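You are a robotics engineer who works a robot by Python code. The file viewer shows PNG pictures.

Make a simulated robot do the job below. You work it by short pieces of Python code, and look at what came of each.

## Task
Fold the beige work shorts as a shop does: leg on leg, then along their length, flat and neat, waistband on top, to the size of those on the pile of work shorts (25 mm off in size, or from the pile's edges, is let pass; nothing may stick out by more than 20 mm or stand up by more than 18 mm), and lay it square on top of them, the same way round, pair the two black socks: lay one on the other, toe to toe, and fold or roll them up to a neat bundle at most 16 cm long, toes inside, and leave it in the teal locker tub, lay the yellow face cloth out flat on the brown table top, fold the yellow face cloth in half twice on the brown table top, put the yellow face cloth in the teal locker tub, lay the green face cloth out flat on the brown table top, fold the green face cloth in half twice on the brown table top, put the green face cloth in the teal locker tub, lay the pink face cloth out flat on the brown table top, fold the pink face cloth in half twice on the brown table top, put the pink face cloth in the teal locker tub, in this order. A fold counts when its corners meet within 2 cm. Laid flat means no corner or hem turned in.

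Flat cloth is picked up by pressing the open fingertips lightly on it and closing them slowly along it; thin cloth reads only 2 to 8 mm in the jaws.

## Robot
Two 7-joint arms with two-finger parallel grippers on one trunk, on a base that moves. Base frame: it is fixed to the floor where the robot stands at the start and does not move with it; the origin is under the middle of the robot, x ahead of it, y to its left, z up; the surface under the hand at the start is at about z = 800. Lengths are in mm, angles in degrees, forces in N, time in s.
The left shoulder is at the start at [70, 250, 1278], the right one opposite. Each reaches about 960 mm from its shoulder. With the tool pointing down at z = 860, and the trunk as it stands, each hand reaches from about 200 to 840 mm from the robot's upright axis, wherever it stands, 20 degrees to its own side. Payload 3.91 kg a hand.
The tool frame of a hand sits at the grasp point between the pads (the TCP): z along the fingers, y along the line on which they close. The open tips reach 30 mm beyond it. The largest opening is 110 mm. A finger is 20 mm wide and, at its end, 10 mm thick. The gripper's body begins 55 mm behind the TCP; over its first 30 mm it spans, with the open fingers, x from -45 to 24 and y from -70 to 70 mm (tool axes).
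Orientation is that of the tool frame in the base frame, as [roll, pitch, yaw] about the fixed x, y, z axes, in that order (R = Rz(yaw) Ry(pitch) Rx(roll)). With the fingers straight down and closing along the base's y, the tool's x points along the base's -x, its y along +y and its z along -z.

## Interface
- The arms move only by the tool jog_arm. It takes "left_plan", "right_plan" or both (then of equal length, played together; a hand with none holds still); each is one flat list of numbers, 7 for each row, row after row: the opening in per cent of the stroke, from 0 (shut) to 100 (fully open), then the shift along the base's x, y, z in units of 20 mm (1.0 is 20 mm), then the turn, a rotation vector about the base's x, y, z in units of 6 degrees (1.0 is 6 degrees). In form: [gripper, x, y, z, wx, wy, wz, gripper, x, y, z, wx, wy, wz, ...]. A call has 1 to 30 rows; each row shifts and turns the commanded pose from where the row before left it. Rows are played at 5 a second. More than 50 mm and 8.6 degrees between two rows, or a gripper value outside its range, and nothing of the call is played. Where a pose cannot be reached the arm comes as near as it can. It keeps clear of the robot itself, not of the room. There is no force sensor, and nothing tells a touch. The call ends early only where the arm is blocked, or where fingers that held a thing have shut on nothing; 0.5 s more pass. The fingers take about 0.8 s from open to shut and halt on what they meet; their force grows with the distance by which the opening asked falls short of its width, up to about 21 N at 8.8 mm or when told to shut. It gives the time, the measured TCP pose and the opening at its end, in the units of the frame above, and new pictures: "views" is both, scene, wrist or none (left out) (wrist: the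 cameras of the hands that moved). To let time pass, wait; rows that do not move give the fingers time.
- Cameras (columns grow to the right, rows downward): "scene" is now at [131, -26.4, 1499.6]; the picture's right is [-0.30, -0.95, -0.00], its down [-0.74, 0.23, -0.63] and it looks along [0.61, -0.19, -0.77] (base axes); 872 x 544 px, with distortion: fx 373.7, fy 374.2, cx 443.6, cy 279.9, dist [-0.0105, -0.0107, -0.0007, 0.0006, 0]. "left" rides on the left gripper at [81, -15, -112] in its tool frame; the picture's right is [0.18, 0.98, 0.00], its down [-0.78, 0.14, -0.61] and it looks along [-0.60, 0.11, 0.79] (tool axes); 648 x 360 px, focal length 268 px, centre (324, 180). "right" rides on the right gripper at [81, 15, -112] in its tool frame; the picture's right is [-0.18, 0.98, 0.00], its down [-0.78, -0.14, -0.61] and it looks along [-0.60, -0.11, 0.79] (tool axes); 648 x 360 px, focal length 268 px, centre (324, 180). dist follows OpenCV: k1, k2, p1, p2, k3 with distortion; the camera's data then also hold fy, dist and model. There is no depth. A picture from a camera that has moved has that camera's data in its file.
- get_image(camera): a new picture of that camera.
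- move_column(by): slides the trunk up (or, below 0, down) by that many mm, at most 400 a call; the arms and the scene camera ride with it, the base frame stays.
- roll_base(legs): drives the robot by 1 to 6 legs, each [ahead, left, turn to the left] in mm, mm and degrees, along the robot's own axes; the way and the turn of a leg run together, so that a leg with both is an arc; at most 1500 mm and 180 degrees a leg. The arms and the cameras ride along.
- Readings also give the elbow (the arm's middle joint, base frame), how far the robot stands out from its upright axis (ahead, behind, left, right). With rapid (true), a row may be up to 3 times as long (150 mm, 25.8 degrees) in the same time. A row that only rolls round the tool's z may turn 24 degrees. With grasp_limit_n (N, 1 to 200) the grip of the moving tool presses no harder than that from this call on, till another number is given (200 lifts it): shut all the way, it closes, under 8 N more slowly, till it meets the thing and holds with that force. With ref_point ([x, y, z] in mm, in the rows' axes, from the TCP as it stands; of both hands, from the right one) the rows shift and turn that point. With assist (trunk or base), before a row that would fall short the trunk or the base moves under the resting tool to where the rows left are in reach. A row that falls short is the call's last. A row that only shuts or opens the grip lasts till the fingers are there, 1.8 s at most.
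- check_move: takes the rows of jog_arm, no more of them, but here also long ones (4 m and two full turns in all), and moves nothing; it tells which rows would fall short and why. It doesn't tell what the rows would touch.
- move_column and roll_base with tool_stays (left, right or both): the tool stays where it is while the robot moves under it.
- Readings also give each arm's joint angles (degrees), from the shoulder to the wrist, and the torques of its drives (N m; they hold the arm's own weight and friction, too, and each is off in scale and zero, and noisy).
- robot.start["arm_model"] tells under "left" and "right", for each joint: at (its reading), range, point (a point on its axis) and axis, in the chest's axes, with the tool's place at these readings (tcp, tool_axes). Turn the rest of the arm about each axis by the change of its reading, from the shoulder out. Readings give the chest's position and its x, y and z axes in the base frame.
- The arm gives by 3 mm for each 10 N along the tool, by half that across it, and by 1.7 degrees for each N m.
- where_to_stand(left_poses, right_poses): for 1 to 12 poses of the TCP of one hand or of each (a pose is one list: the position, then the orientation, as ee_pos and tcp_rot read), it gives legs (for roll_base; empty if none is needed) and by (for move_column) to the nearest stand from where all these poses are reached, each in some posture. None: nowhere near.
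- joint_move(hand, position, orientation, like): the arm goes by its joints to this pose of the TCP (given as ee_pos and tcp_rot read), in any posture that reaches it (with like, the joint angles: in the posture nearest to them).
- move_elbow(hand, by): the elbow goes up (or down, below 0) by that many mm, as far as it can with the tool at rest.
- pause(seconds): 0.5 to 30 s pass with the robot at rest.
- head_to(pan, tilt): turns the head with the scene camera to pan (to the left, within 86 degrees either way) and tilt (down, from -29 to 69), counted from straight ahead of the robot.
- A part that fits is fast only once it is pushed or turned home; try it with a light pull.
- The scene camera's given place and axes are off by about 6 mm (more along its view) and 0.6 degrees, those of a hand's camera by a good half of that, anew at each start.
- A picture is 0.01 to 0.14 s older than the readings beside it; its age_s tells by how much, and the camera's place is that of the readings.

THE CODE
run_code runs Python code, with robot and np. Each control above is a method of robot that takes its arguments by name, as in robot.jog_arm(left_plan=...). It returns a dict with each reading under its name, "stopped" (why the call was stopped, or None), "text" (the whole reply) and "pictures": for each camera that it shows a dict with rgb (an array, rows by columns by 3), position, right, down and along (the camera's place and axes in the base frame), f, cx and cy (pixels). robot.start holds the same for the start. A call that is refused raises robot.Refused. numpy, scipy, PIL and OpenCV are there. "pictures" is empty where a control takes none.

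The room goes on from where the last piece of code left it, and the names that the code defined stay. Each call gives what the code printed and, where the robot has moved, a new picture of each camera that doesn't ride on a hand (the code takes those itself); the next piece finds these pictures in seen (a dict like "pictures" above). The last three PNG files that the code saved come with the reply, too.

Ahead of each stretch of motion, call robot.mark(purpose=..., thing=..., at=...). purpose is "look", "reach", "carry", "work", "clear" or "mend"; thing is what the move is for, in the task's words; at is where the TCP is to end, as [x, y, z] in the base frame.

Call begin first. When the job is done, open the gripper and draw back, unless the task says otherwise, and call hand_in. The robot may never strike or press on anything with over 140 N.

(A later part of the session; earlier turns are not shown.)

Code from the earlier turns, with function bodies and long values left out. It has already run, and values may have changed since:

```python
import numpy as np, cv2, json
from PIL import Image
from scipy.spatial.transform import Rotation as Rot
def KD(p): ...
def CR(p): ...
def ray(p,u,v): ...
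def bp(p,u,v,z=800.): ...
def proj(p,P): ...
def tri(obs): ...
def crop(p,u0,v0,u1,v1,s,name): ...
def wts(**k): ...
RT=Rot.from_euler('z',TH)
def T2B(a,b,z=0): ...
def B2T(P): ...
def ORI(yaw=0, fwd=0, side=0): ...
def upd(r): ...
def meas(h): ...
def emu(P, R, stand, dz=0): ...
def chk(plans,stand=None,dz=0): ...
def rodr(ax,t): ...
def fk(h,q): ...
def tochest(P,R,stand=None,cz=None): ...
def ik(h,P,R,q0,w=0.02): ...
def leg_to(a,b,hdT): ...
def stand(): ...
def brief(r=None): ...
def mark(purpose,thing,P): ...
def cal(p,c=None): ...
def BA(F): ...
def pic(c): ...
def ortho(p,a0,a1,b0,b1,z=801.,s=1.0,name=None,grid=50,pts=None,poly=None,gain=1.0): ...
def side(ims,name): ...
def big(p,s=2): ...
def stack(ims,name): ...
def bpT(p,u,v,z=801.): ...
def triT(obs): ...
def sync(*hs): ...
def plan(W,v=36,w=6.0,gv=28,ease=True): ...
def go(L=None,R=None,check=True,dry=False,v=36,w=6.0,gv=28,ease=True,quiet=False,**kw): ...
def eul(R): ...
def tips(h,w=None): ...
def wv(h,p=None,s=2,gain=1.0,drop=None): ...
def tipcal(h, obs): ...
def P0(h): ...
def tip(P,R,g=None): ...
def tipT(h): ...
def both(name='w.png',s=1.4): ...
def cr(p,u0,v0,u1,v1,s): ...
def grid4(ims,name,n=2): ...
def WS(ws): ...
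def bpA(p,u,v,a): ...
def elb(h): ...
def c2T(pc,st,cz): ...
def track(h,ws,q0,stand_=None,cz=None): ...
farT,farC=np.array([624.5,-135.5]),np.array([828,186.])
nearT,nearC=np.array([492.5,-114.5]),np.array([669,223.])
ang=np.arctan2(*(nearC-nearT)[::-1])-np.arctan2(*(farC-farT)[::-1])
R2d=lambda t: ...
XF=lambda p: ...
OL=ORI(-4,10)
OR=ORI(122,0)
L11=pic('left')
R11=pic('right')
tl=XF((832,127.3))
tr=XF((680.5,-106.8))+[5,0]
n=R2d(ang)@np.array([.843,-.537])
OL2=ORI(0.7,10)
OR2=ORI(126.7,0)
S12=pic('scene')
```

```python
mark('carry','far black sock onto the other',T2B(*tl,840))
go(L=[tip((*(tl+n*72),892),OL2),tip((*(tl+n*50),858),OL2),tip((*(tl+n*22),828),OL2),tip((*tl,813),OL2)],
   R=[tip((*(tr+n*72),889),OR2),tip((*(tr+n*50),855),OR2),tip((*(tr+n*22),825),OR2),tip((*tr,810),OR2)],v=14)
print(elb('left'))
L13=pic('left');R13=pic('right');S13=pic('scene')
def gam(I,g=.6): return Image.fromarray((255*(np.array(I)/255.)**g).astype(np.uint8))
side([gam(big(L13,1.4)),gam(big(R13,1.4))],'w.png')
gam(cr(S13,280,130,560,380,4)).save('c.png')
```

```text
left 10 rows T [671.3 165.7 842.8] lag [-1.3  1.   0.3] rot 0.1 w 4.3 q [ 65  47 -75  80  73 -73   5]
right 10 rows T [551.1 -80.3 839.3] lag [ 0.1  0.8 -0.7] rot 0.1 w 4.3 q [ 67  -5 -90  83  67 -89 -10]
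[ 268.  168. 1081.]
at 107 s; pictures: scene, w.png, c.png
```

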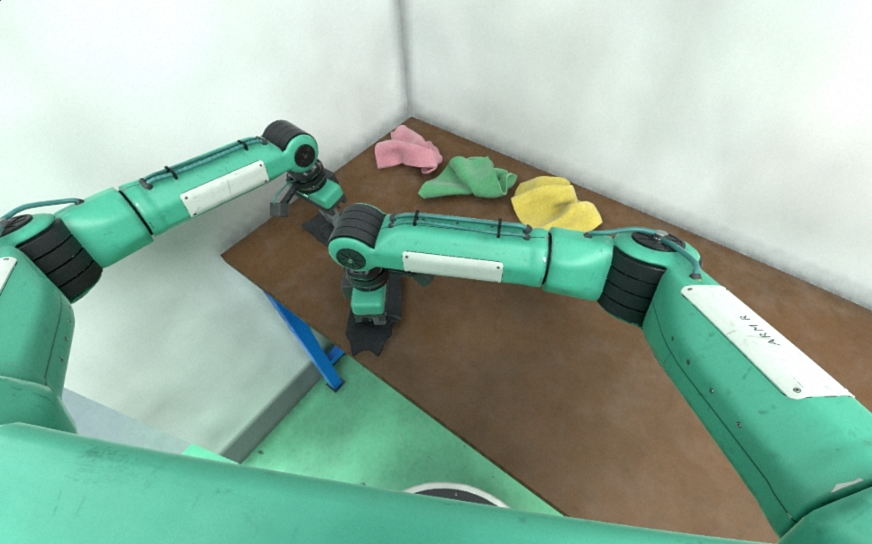

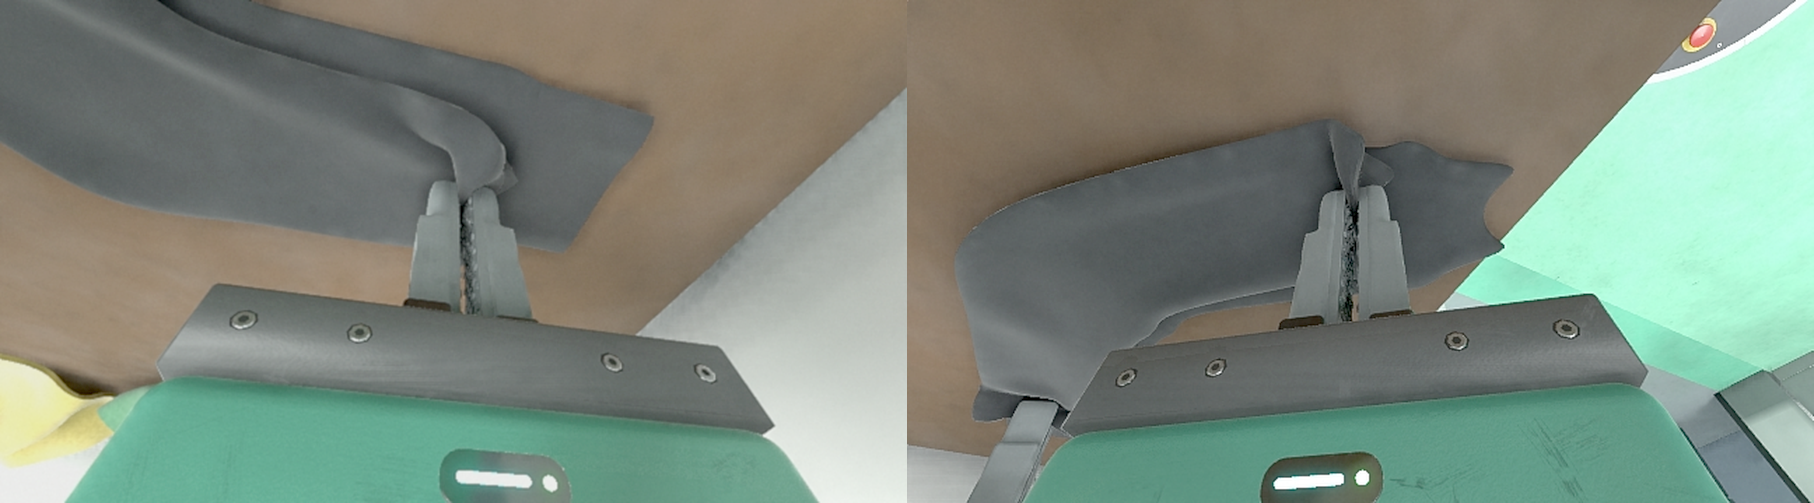

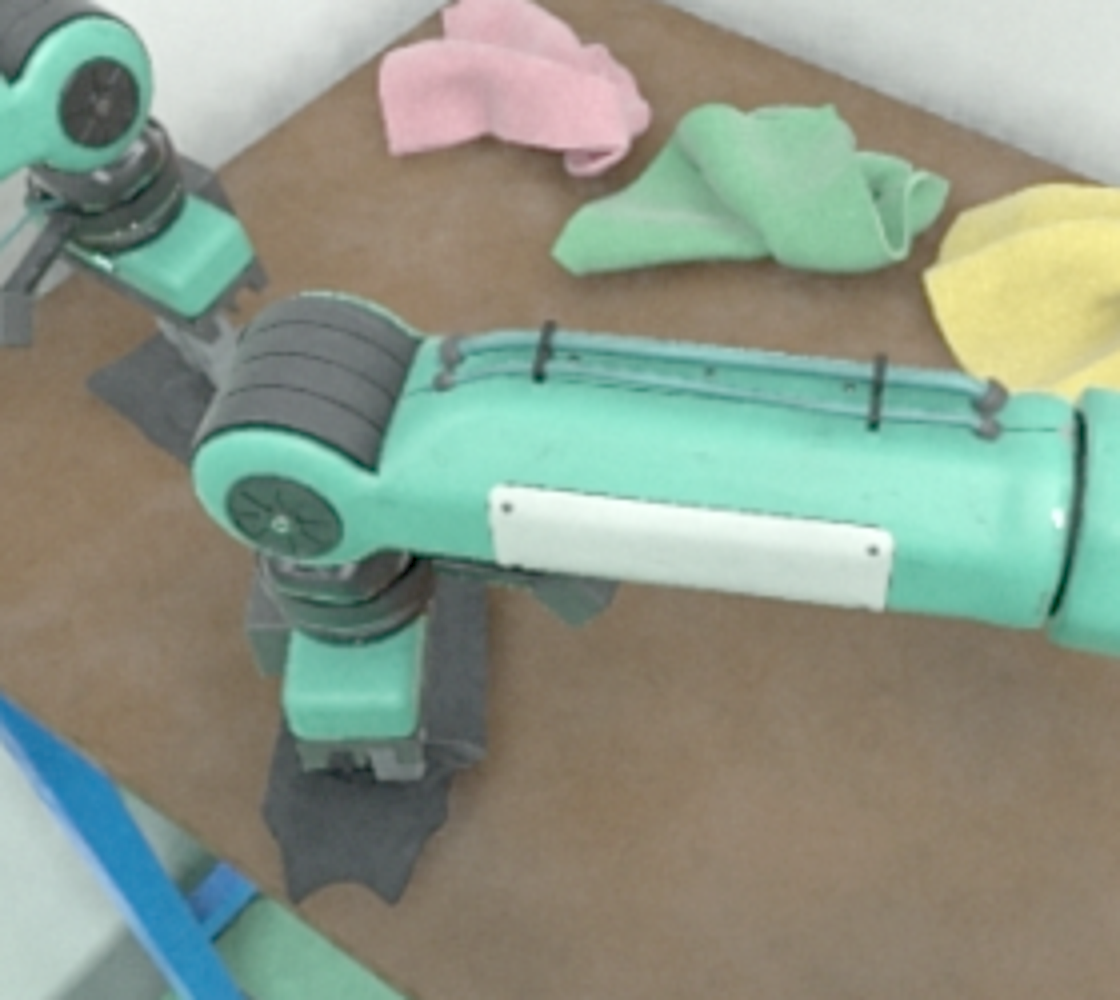

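```python
side([gam(ortho(L13,560,780,-60,280,z=804,s=2.5,grid=20)),gam(ortho(R13,440,760,-180,200,z=804,s=2.5,grid=20))],'o1.png')
side([gam(cr(L13,270,50,490,200,4)),gam(cr(R13,260,60,460,210,4))],'c.png')
```

```text
at 107 s; pictures: o1.png, c.png
```

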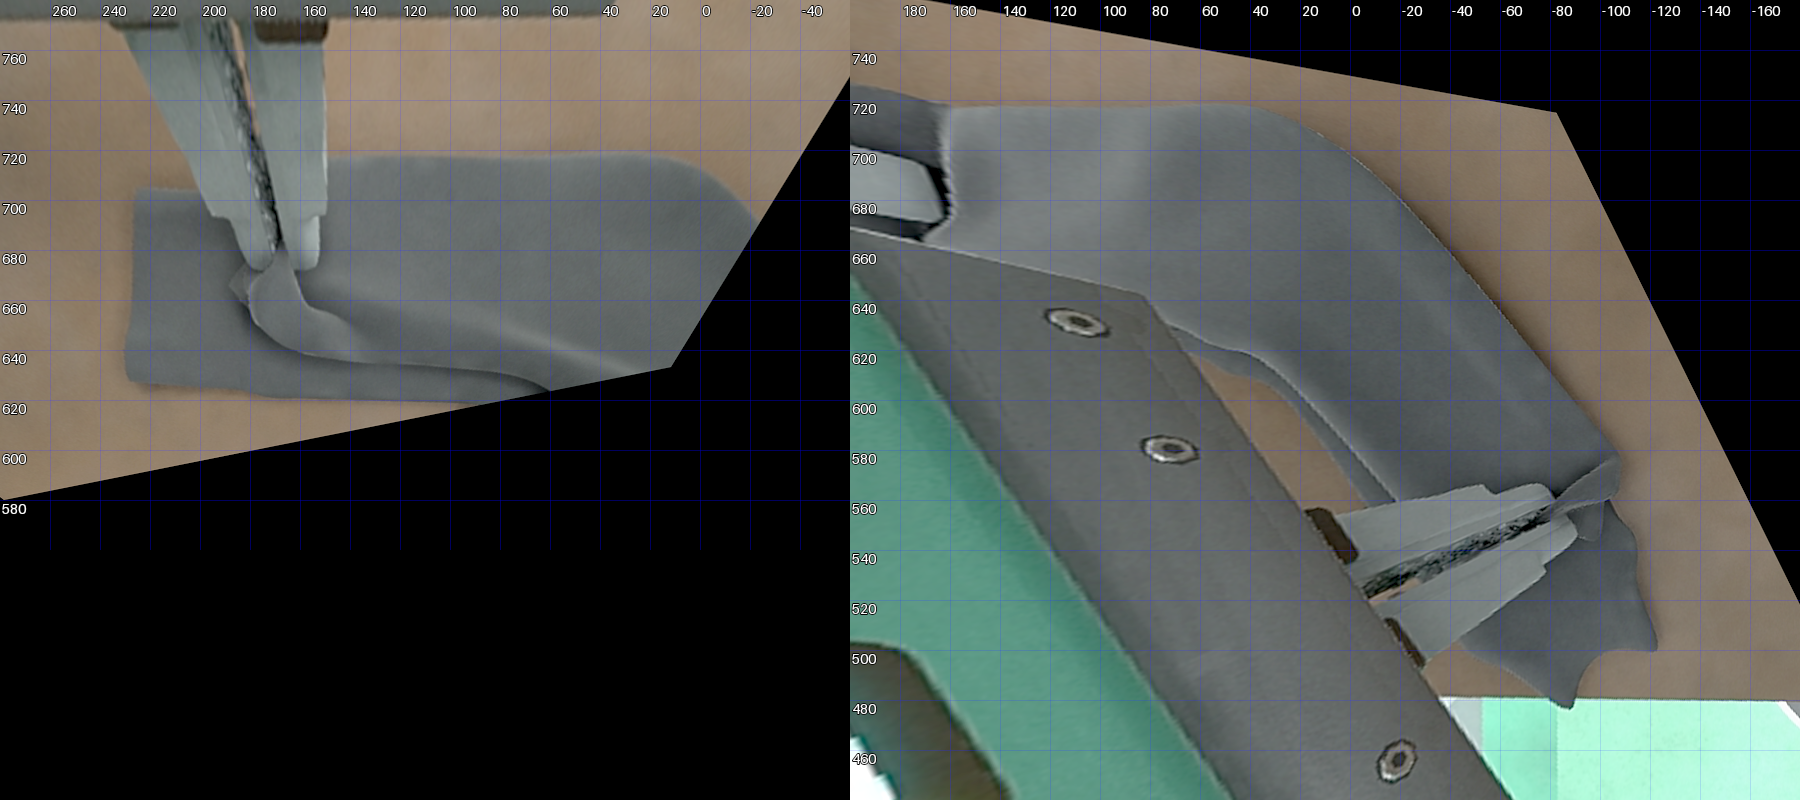

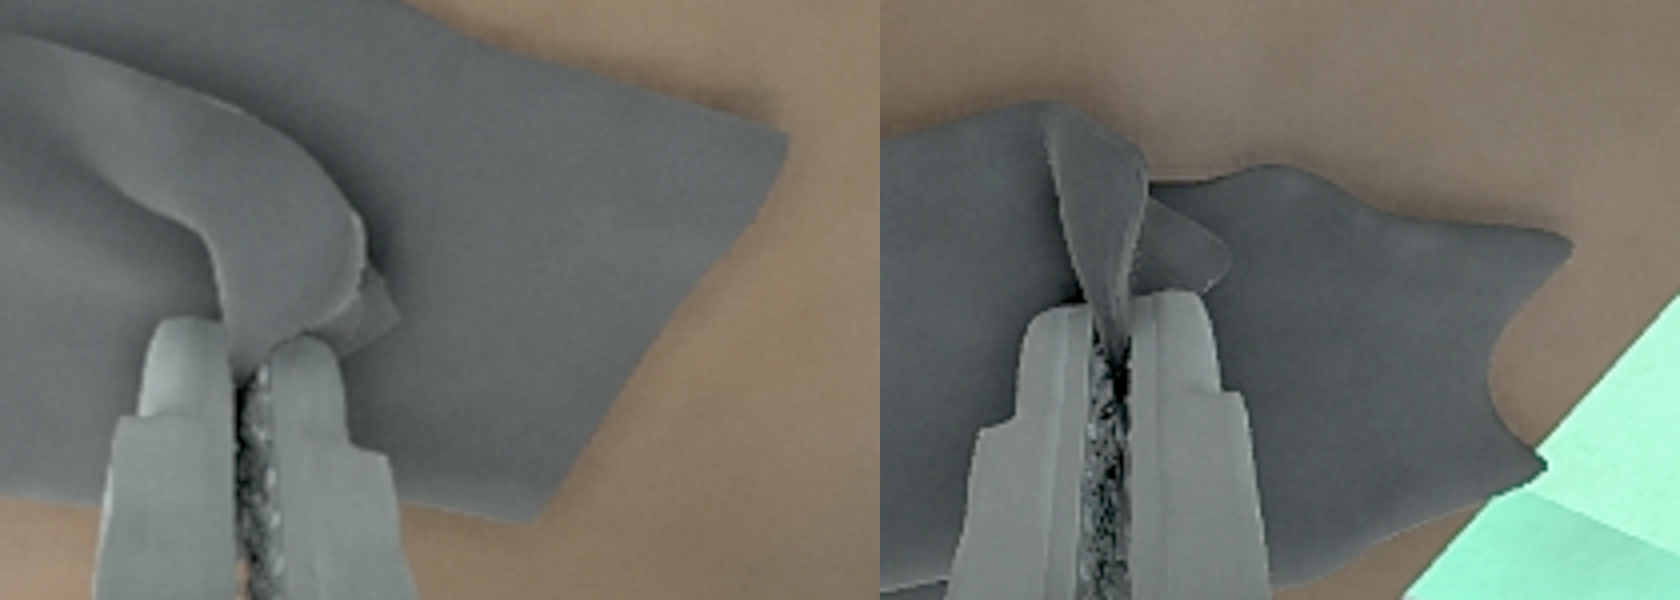

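```python
def LEAN(R,d,deg):
    # lean the fingers of orientation R toward the table direction d=(a,b)
    d=np.array([d[0],d[1],0.]);d/=np.linalg.norm(d);ax=RT.apply(np.cross([0,0,-1],d))
    return Rot.from_rotvec(ax*np.radians(deg))*R
df=np.array([-.81,-.586]);tl2=np.array([667,167.]);tr2=np.array([542,-72.])
print(RT.inv().apply(LEAN(OR2,df,30).apply([0,0,1])))
mark('mend','toe and cuff of the upper black sock',T2B(*tr2,840))
go(L=[tip((672,162,832),OL2),tip((668,163,842),OL2)],R=[tip((*(tr2-df*4),835),LEAN(OR2,df,10)),tip((*(tr2-df*2),838),LEAN(OR2,df,30))],v=14,w=6)
a=gam(big(pic('right'),1.4))
go(R=[tip((*(tr2-df*2),818),LEAN(OR2,df,30)),tip((*tr2,809),LEAN(OR2,df,0))],v=10)
side([a,gam(big(pic('right'),1.4))],'w.png')
```

```text
[-0.4051021  -0.29307386 -0.8660254 ]
left 6 rows T [662.  164.2 871.5] lag [-0.8  1.2 -0. ] rot 0.1 w 4.3 q [ 66  49 -74  84  74 -76   6]
right 6 rows T [555.3 -61.  863.4] lag [-0.5  1.  -0.6] rot 0.3 w 4.3 q [  66  -14  -82   57   90 -103  -27]
right 8 rows T [541.9 -70.7 839.2] lag [-0.1  1.3  0.2] rot 0.4 w 4.3 q [ 68  -7 -91  81  68 -88 -10]
at 111 s; pictures: scene, w.png
```

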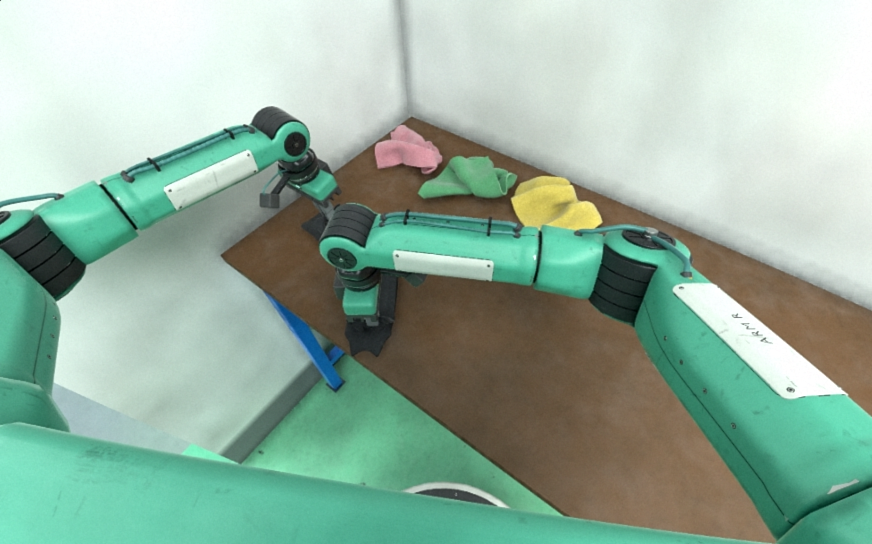

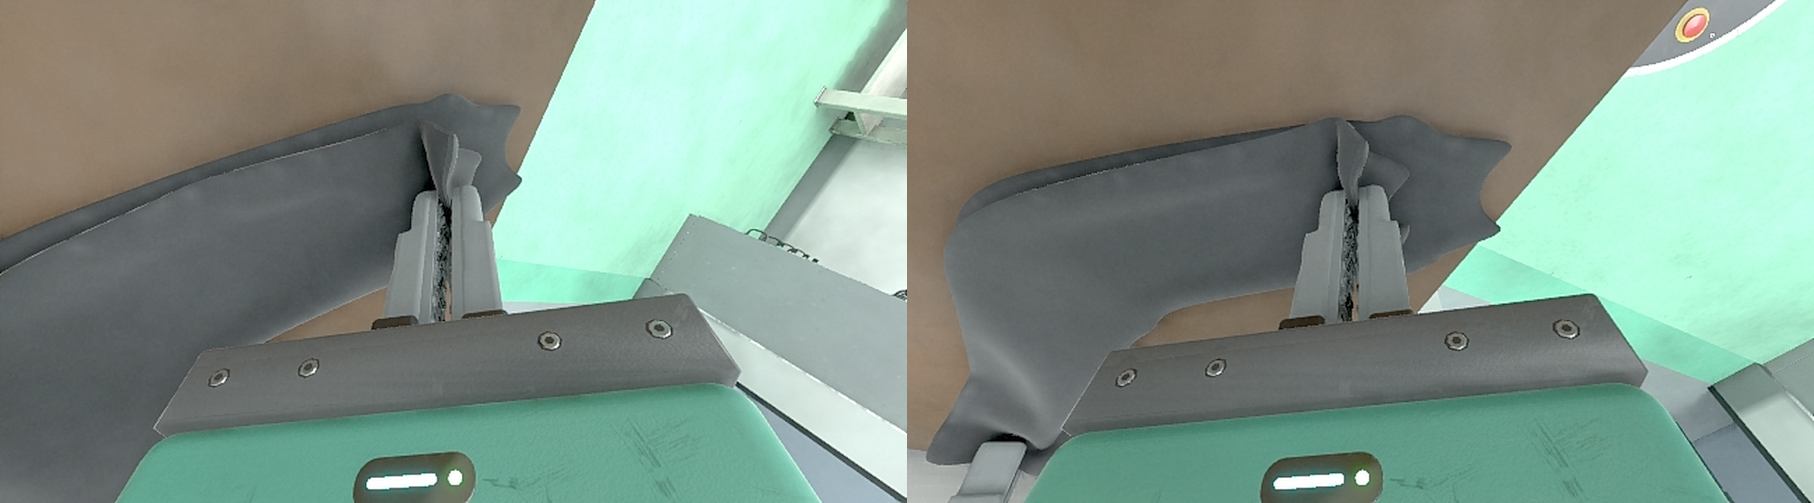

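```python
mark('mend','cuff of the upper black sock',T2B(669,167,840))
go(L=[tip((670,163,842),LEAN(OL2,(0,1),30))],w=6)
a=gam(big(pic('left'),1.4))
go(L=[tip((671,165,821),LEAN(OL2,(0,1),30)),tip((671,167,811),OL2)],v=10)
L13=pic('left');R13=pic('right')
side([a,gam(big(L13,1.4))],'w.png')
side([gam(ortho(L13,560,780,-60,280,z=804,s=2.5,grid=20)),gam(ortho(R13,440,760,-180,200,z=804,s=2.5,grid=20))],'o1.png')
side([gam(cr(L13,270,50,490,200,4)),gam(cr(R13,260,60,460,210,4))],'c.png')
```

```text
left 5 rows T [664.2 149.  867.9] lag [-0.6  0.8  0.3] rot 0.3 w 3.9 q [ 69  46 -85  95  42 -83  24]
left 8 rows T [665.5 167.6 840.4] lag [-0.3  0.6 -0.1] rot 0.2 w 3.5 q [ 64  48 -75  80  73 -73   5]
at 114 s; pictures: scene, w.png, o1.png, c.png
```

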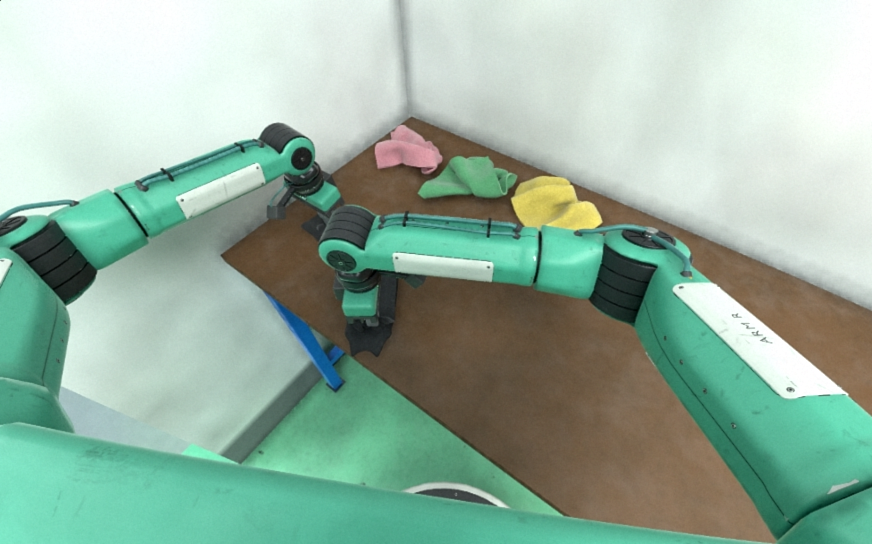

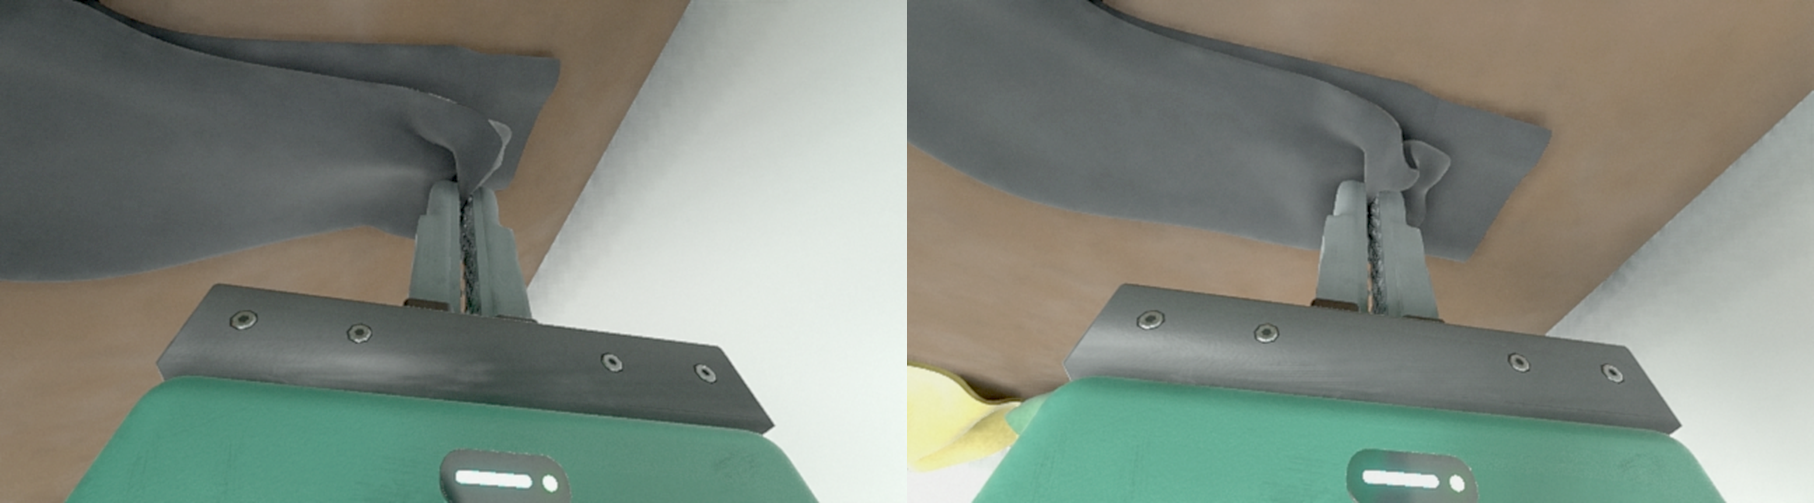

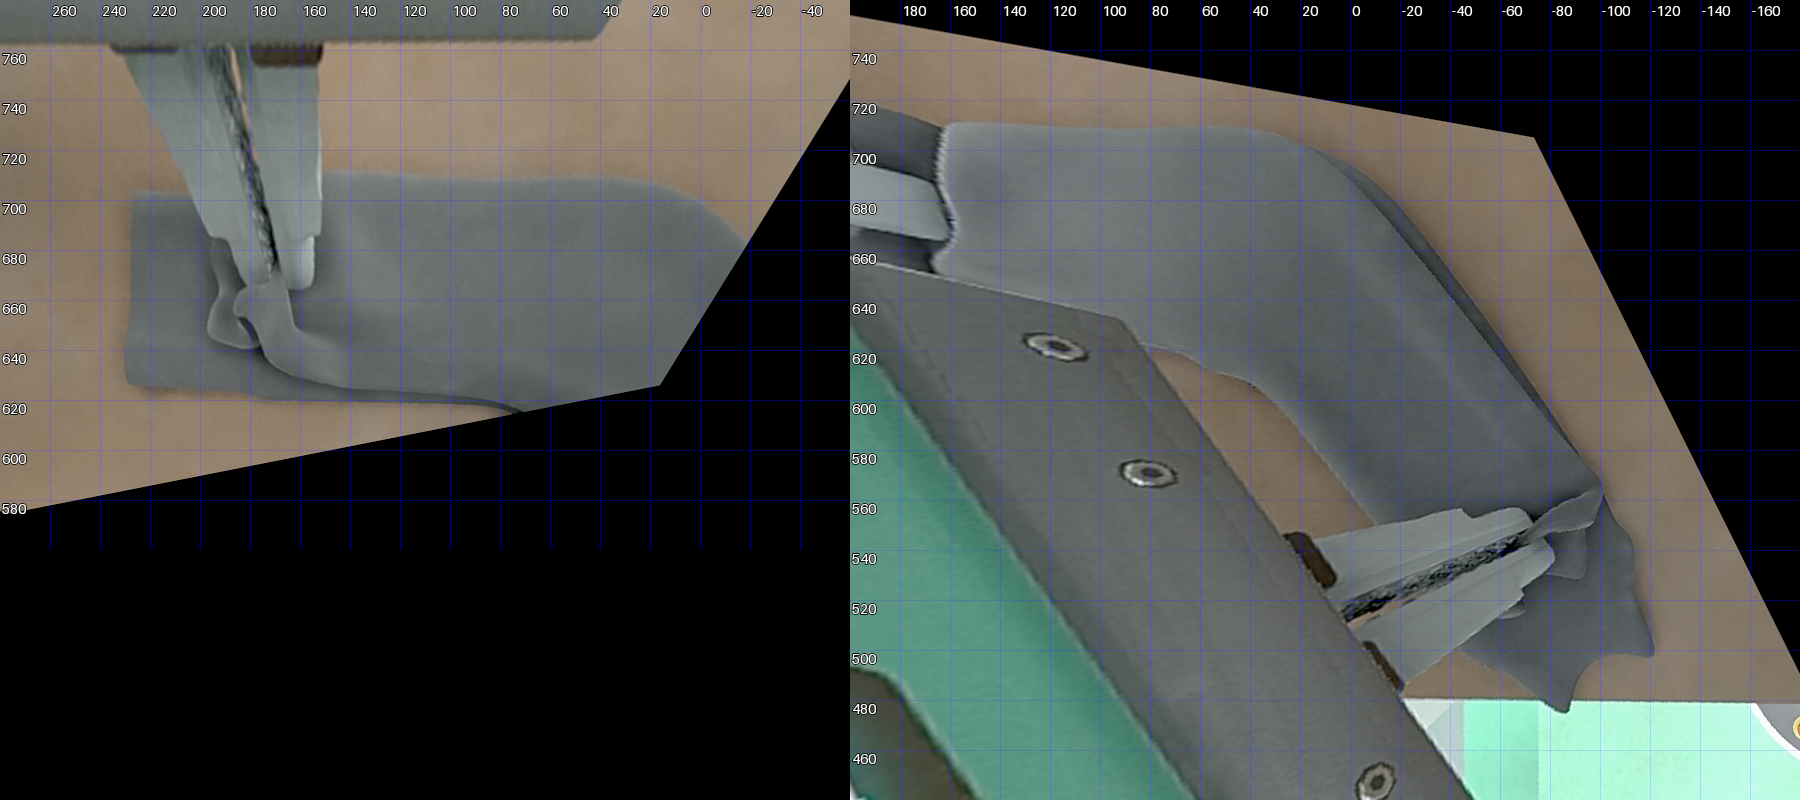

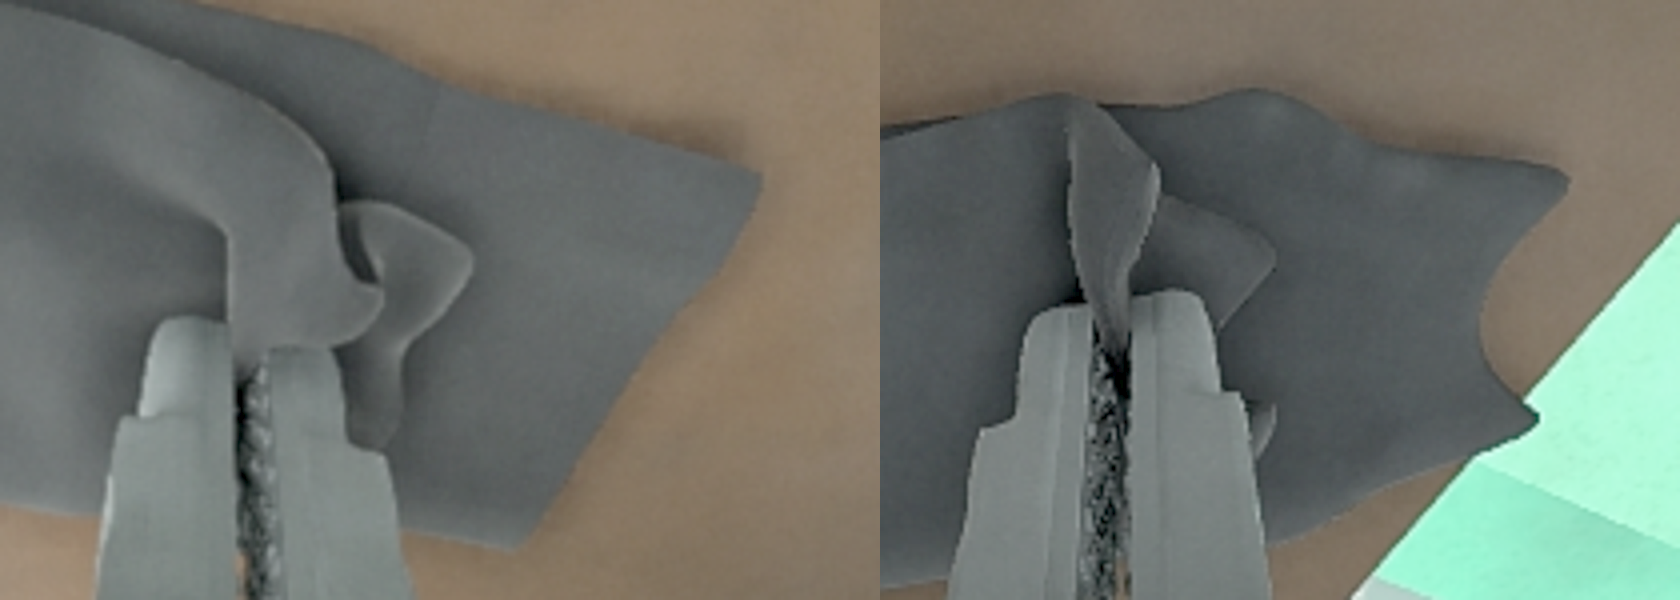

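```python
mark('clear','upper black sock',T2B(671,185,835))
tl2=np.array([671,167.])
OLs=LEAN(OL2,(0,1),1.5);ORs=LEAN(OR2,df,1.5)
go(L=[tip((*tl2,806),OLs)],R=[tip((*tr2,802.3),ORs)],v=5)
go(L=[tip((671,176,806.3),OLs,22)],R=[tip((*(tr2+df*9),802.6),ORs,22)],gv=5,ease=False)
L13=pic('left');R13=pic('right')
side([gam(cr(L13,240,50,490,200,3.5)),gam(cr(R13,240,60,490,210,3.5))],'c.png')
```

```text
left 2 rows T [664.7 167.2 837.1] lag [-1.1  1.   1.6] rot 0.1 w 3.5 q [ 64  48 -76  81  71 -72   6]
right 2 rows T [542.  -71.  833.2] lag [-0.6  0.5  0.9] rot 0.1 w 4.3 q [ 67  -7 -91  80  69 -88 -11]
left 5 rows T [664.5 176.  836.3] lag [-1.3  0.8  0.5] rot 0.4 w 21.4 q [ 64  48 -75  80  72 -72   4]
right 5 rows T [534.4 -75.8 832.8] lag [-0.9  1.1  0.2] rot 0.2 w 21.8 q [ 67  -7 -91  82  68 -88 -10]
at 116 s; pictures: scene, c.png
```

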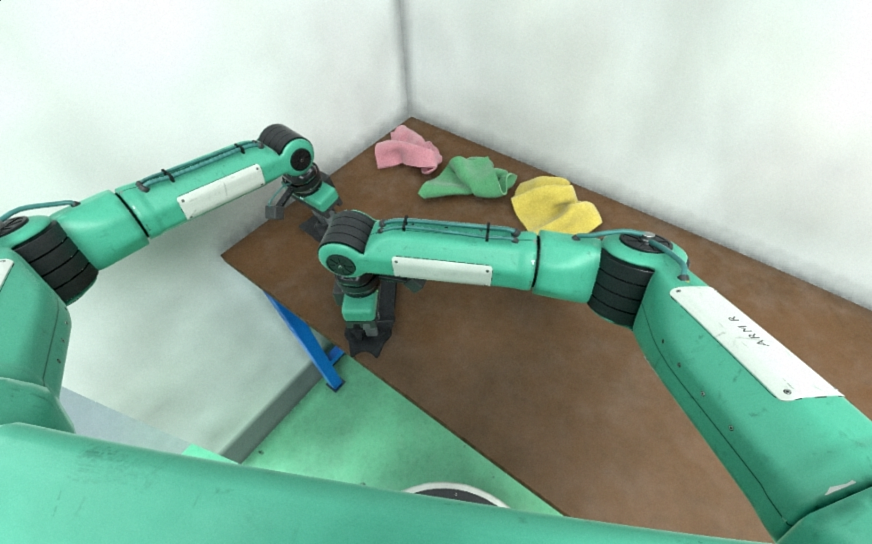

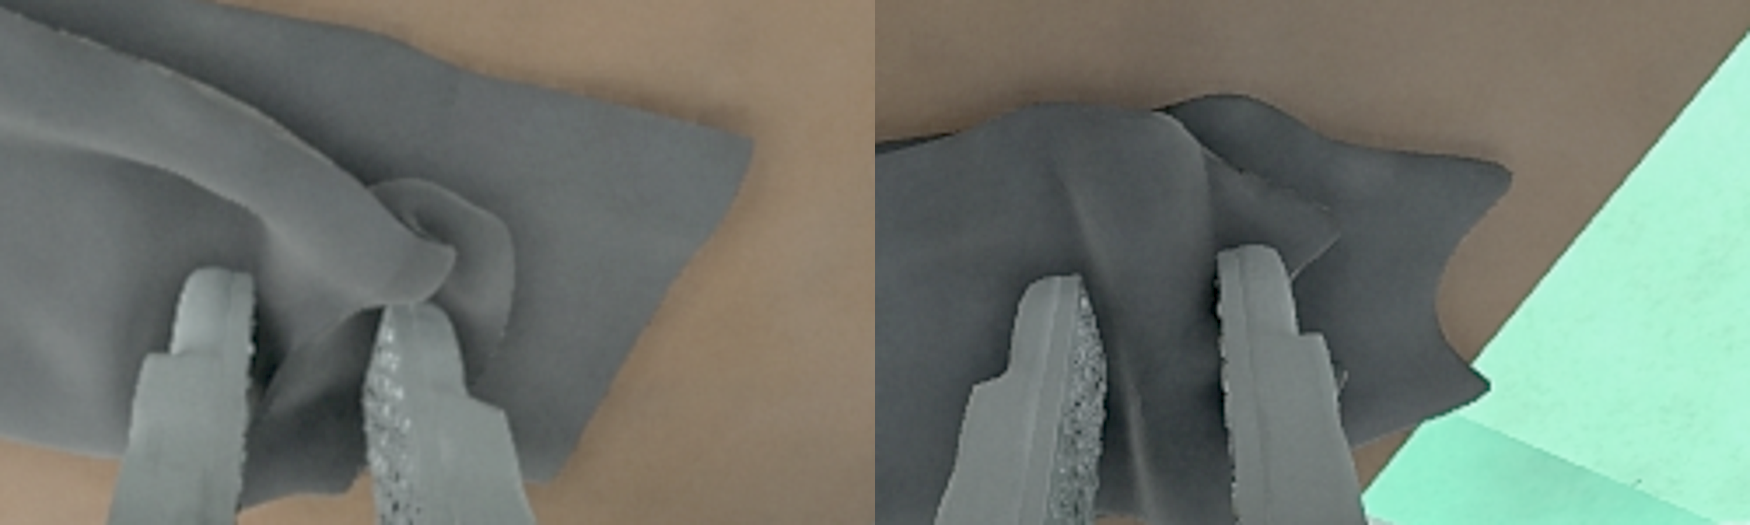

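```python
go(L=[tip((671,187,806.2),OLs,44)],R=[tip((*(tr2+df*19),802.5),ORs,42)],gv=5,ease=False)
L13=pic('left');R13=pic('right')
side([gam(cr(L13,240,50,490,200,3.5)),gam(cr(R13,240,60,490,210,3.5))],'c.png')
```

```text
left 5 rows T [664.9 186.8 836.3] lag [-0.9  0.6  0.6] rot 0.2 w 43.7 q [ 65  48 -77  78  73 -72   3]
right 5 rows T [527.2 -81.6 832.8] lag [-0.   1.   0.3] rot 0.3 w 41.7 q [ 67  -7 -92  83  68 -89  -8]
at 118 s; pictures: scene, c.png
```

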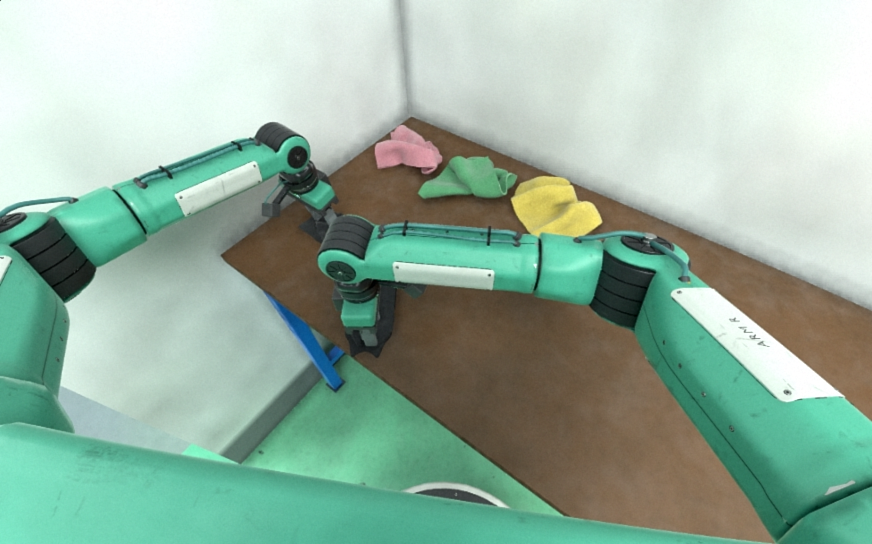

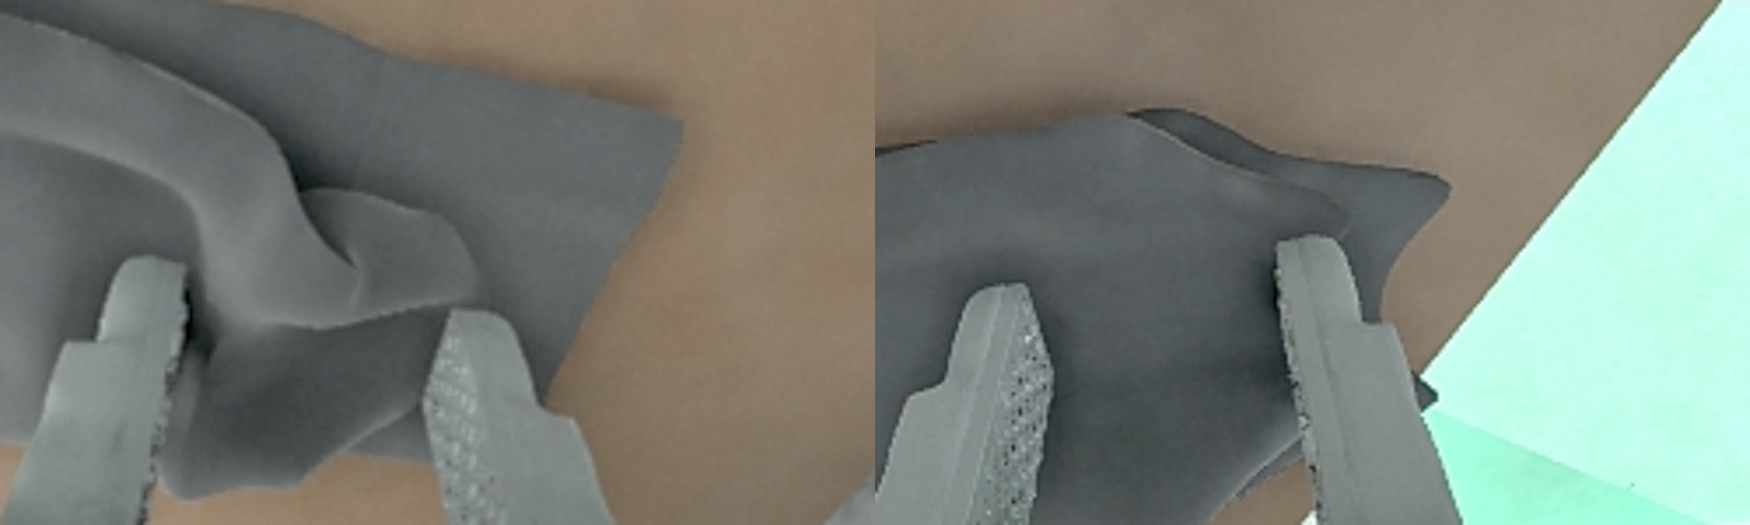

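```python
mark('clear','upper black sock',T2B(660,190,880))
go(L=[tip((665,190,850),OL2,50)],R=[tip((514,-91,826),OR2,50)],v=16)
L13=pic('left');R13=pic('right');S13=pic('scene')
side([gam(big(L13,1.4)),gam(big(R13,1.4))],'w.png')
side([gam(ortho(L13,560,780,-20,280,z=805,s=3,grid=20)),gam(ortho(R13,440,760,-180,140,z=804,s=2.5,grid=20))],'o1.png')
gam(cr(L13,220,10,460,170,6)).save('c.png')
```

```text
left 3 rows T [659.4 190.7 880. ] lag [-0.4  0.7  0.5] rot 0.3 w 48.8 q [ 68  50 -74  81  76 -76   2]
right 3 rows T [513.7 -89.9 856.1] lag [-0.3  1.1  0.1] rot 0.3 w 51.1 q [ 68  -6 -91  88  68 -91  -5]
at 119 s; pictures: scene, w.png, o1.png, c.png
```

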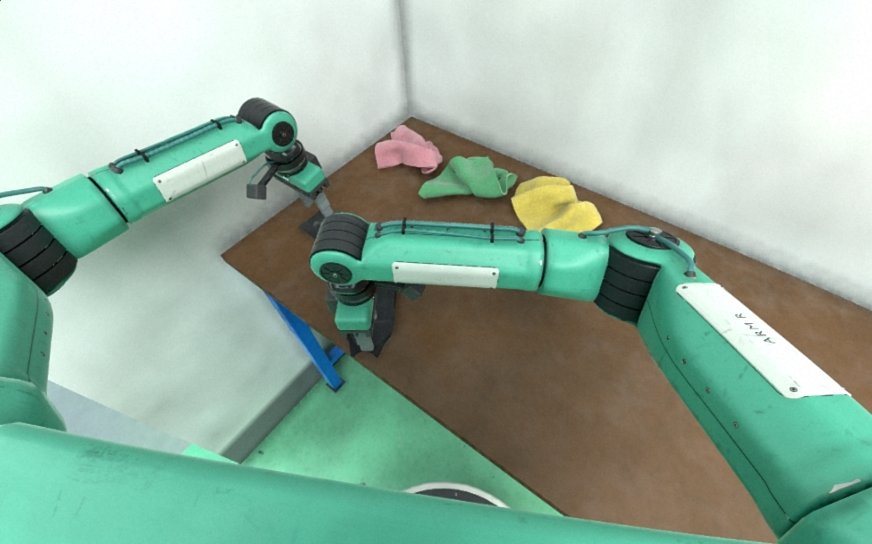

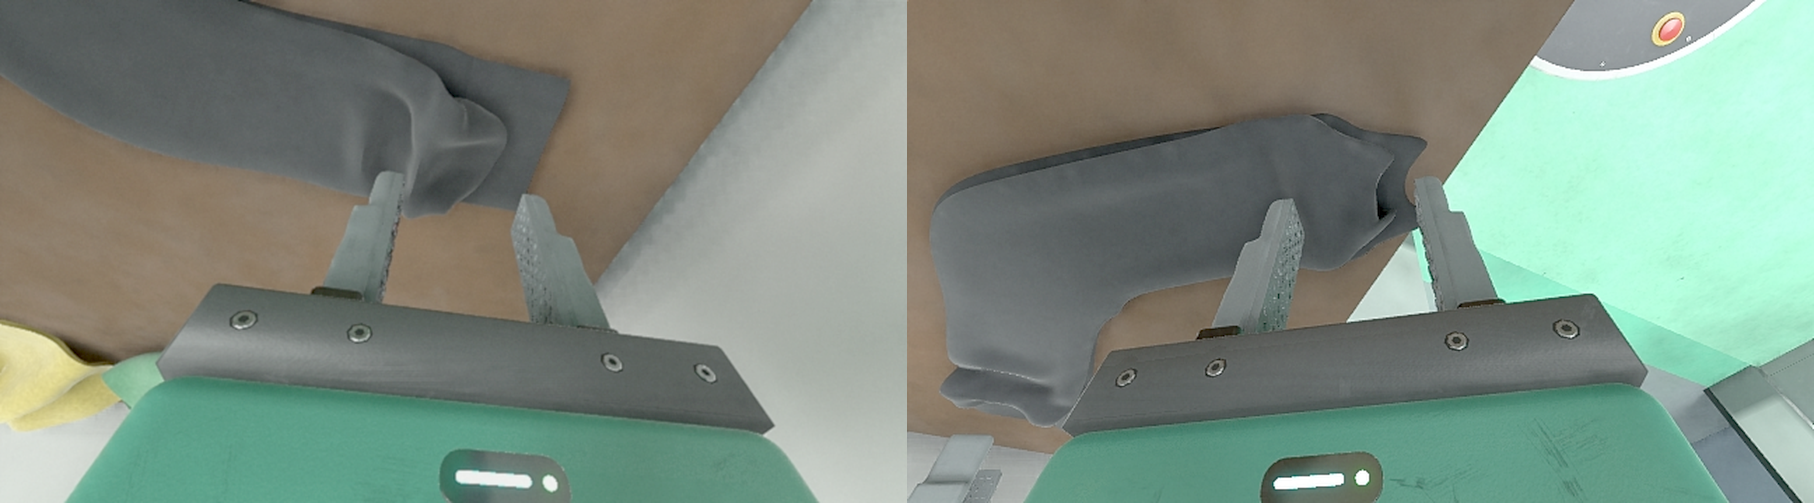

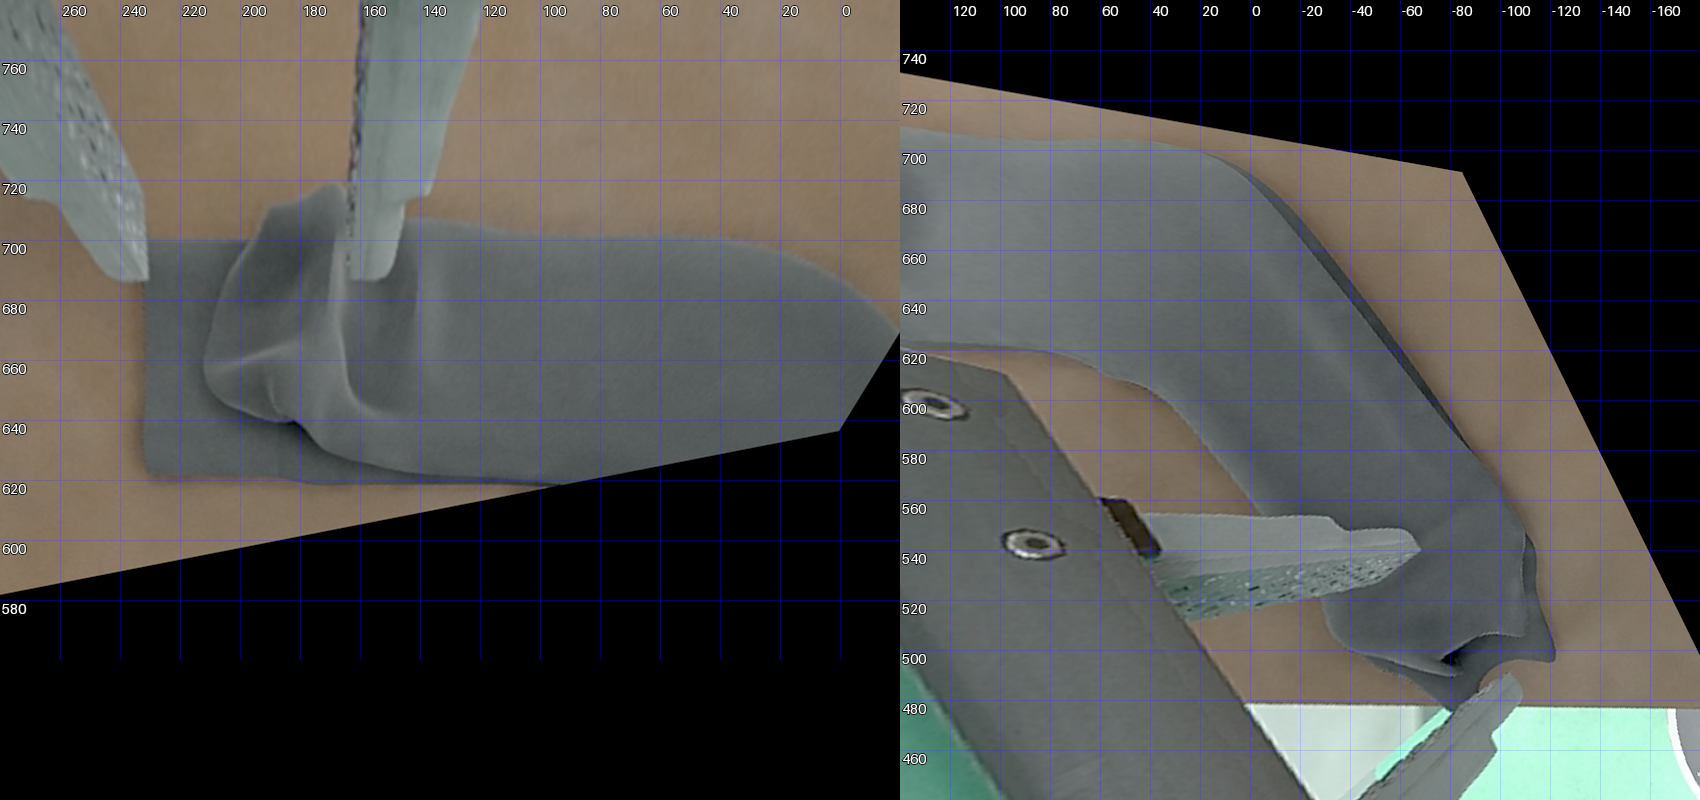

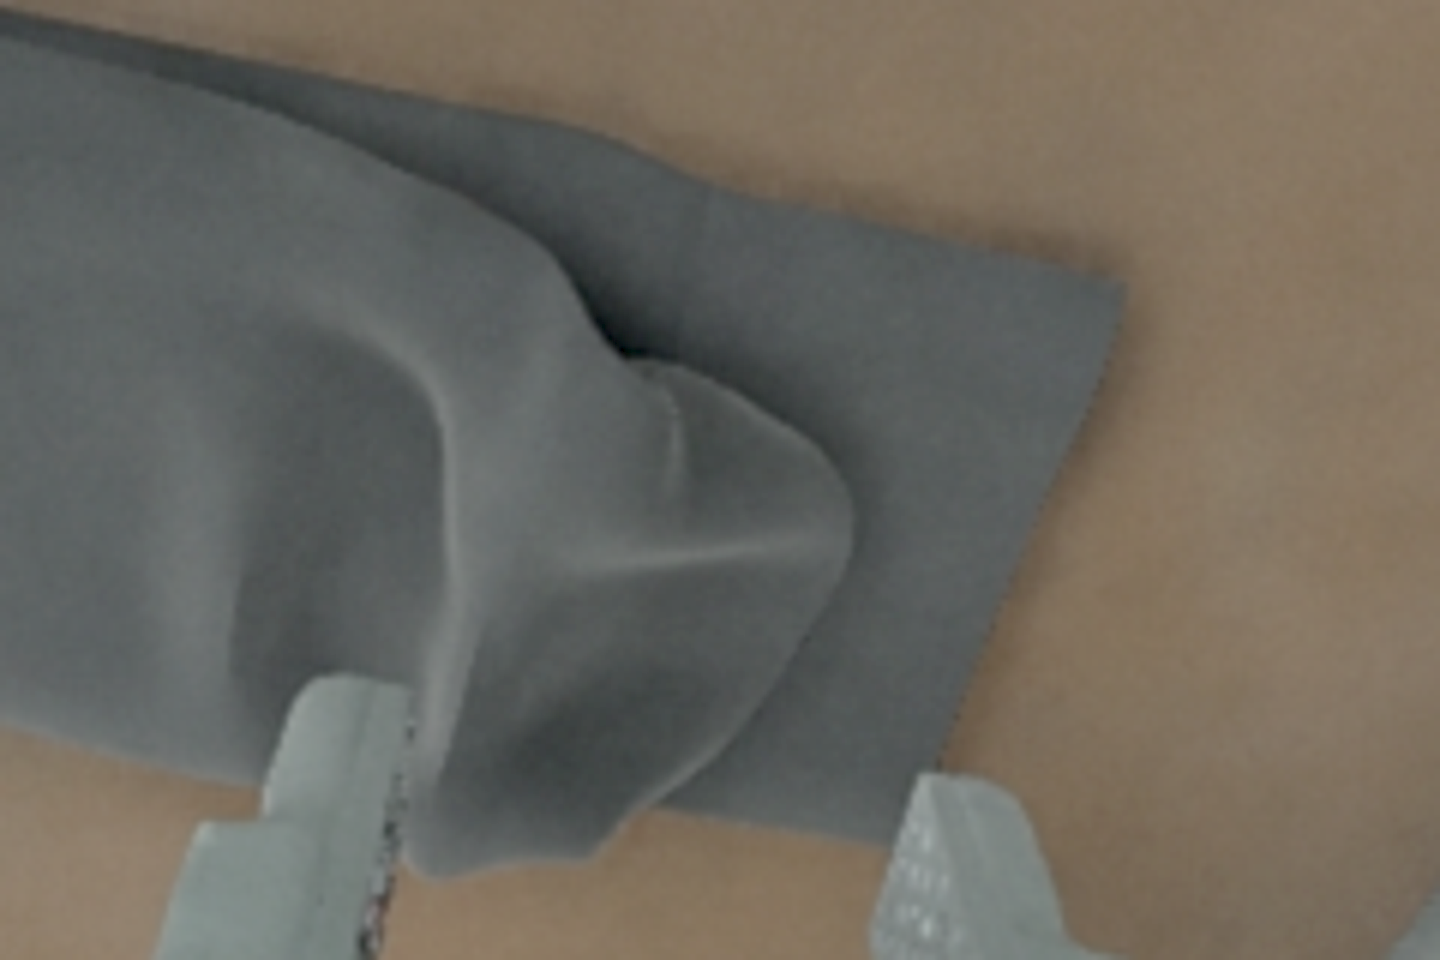

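```python
mark('mend','cuff of the upper black sock',T2B(660,170,835))
OLs=LEAN(ORI(0,6),(0,1),1.0)
go(L=[tip((663,135,838),OLs,10),tip((663,118,820),OLs,0),tip((663,118,804.8),OLs,0)],v=[24,14,7],gv=22)
go(L=[tip((663,168,805.6),OLs,100)],gv=9,ease=False)
a=gam(big(pic('left'),1.4))
go(L=[tip((663,168,845),OLs,90)],v=16)
L13=pic('left')
side([a,gam(big(L13,1.4))],'w.png')
gam(ortho(L13,560,780,-20,280,z=805,s=4,grid=20)).save('o1.png')
```

```text
left 7 rows T [659.  118.4 835.4] lag [-0.8  1.   0.8] rot 0.3 w 0.0 q [ 65  46 -78  86  71 -77  12]
left 12 rows T [659.  167.6 837. ] lag [-0.9  0.1  1.6] rot 0.2 w 100.2 q [ 66  47 -77  80  73 -76   4]
left 3 rows T [658.6 168.5 875.2] lag [-1.3  1.   0.4] rot 0.2 w 88.9 q [ 69  48 -77  82  75 -79   5]
at 125 s; pictures: scene, w.png, o1.png
```

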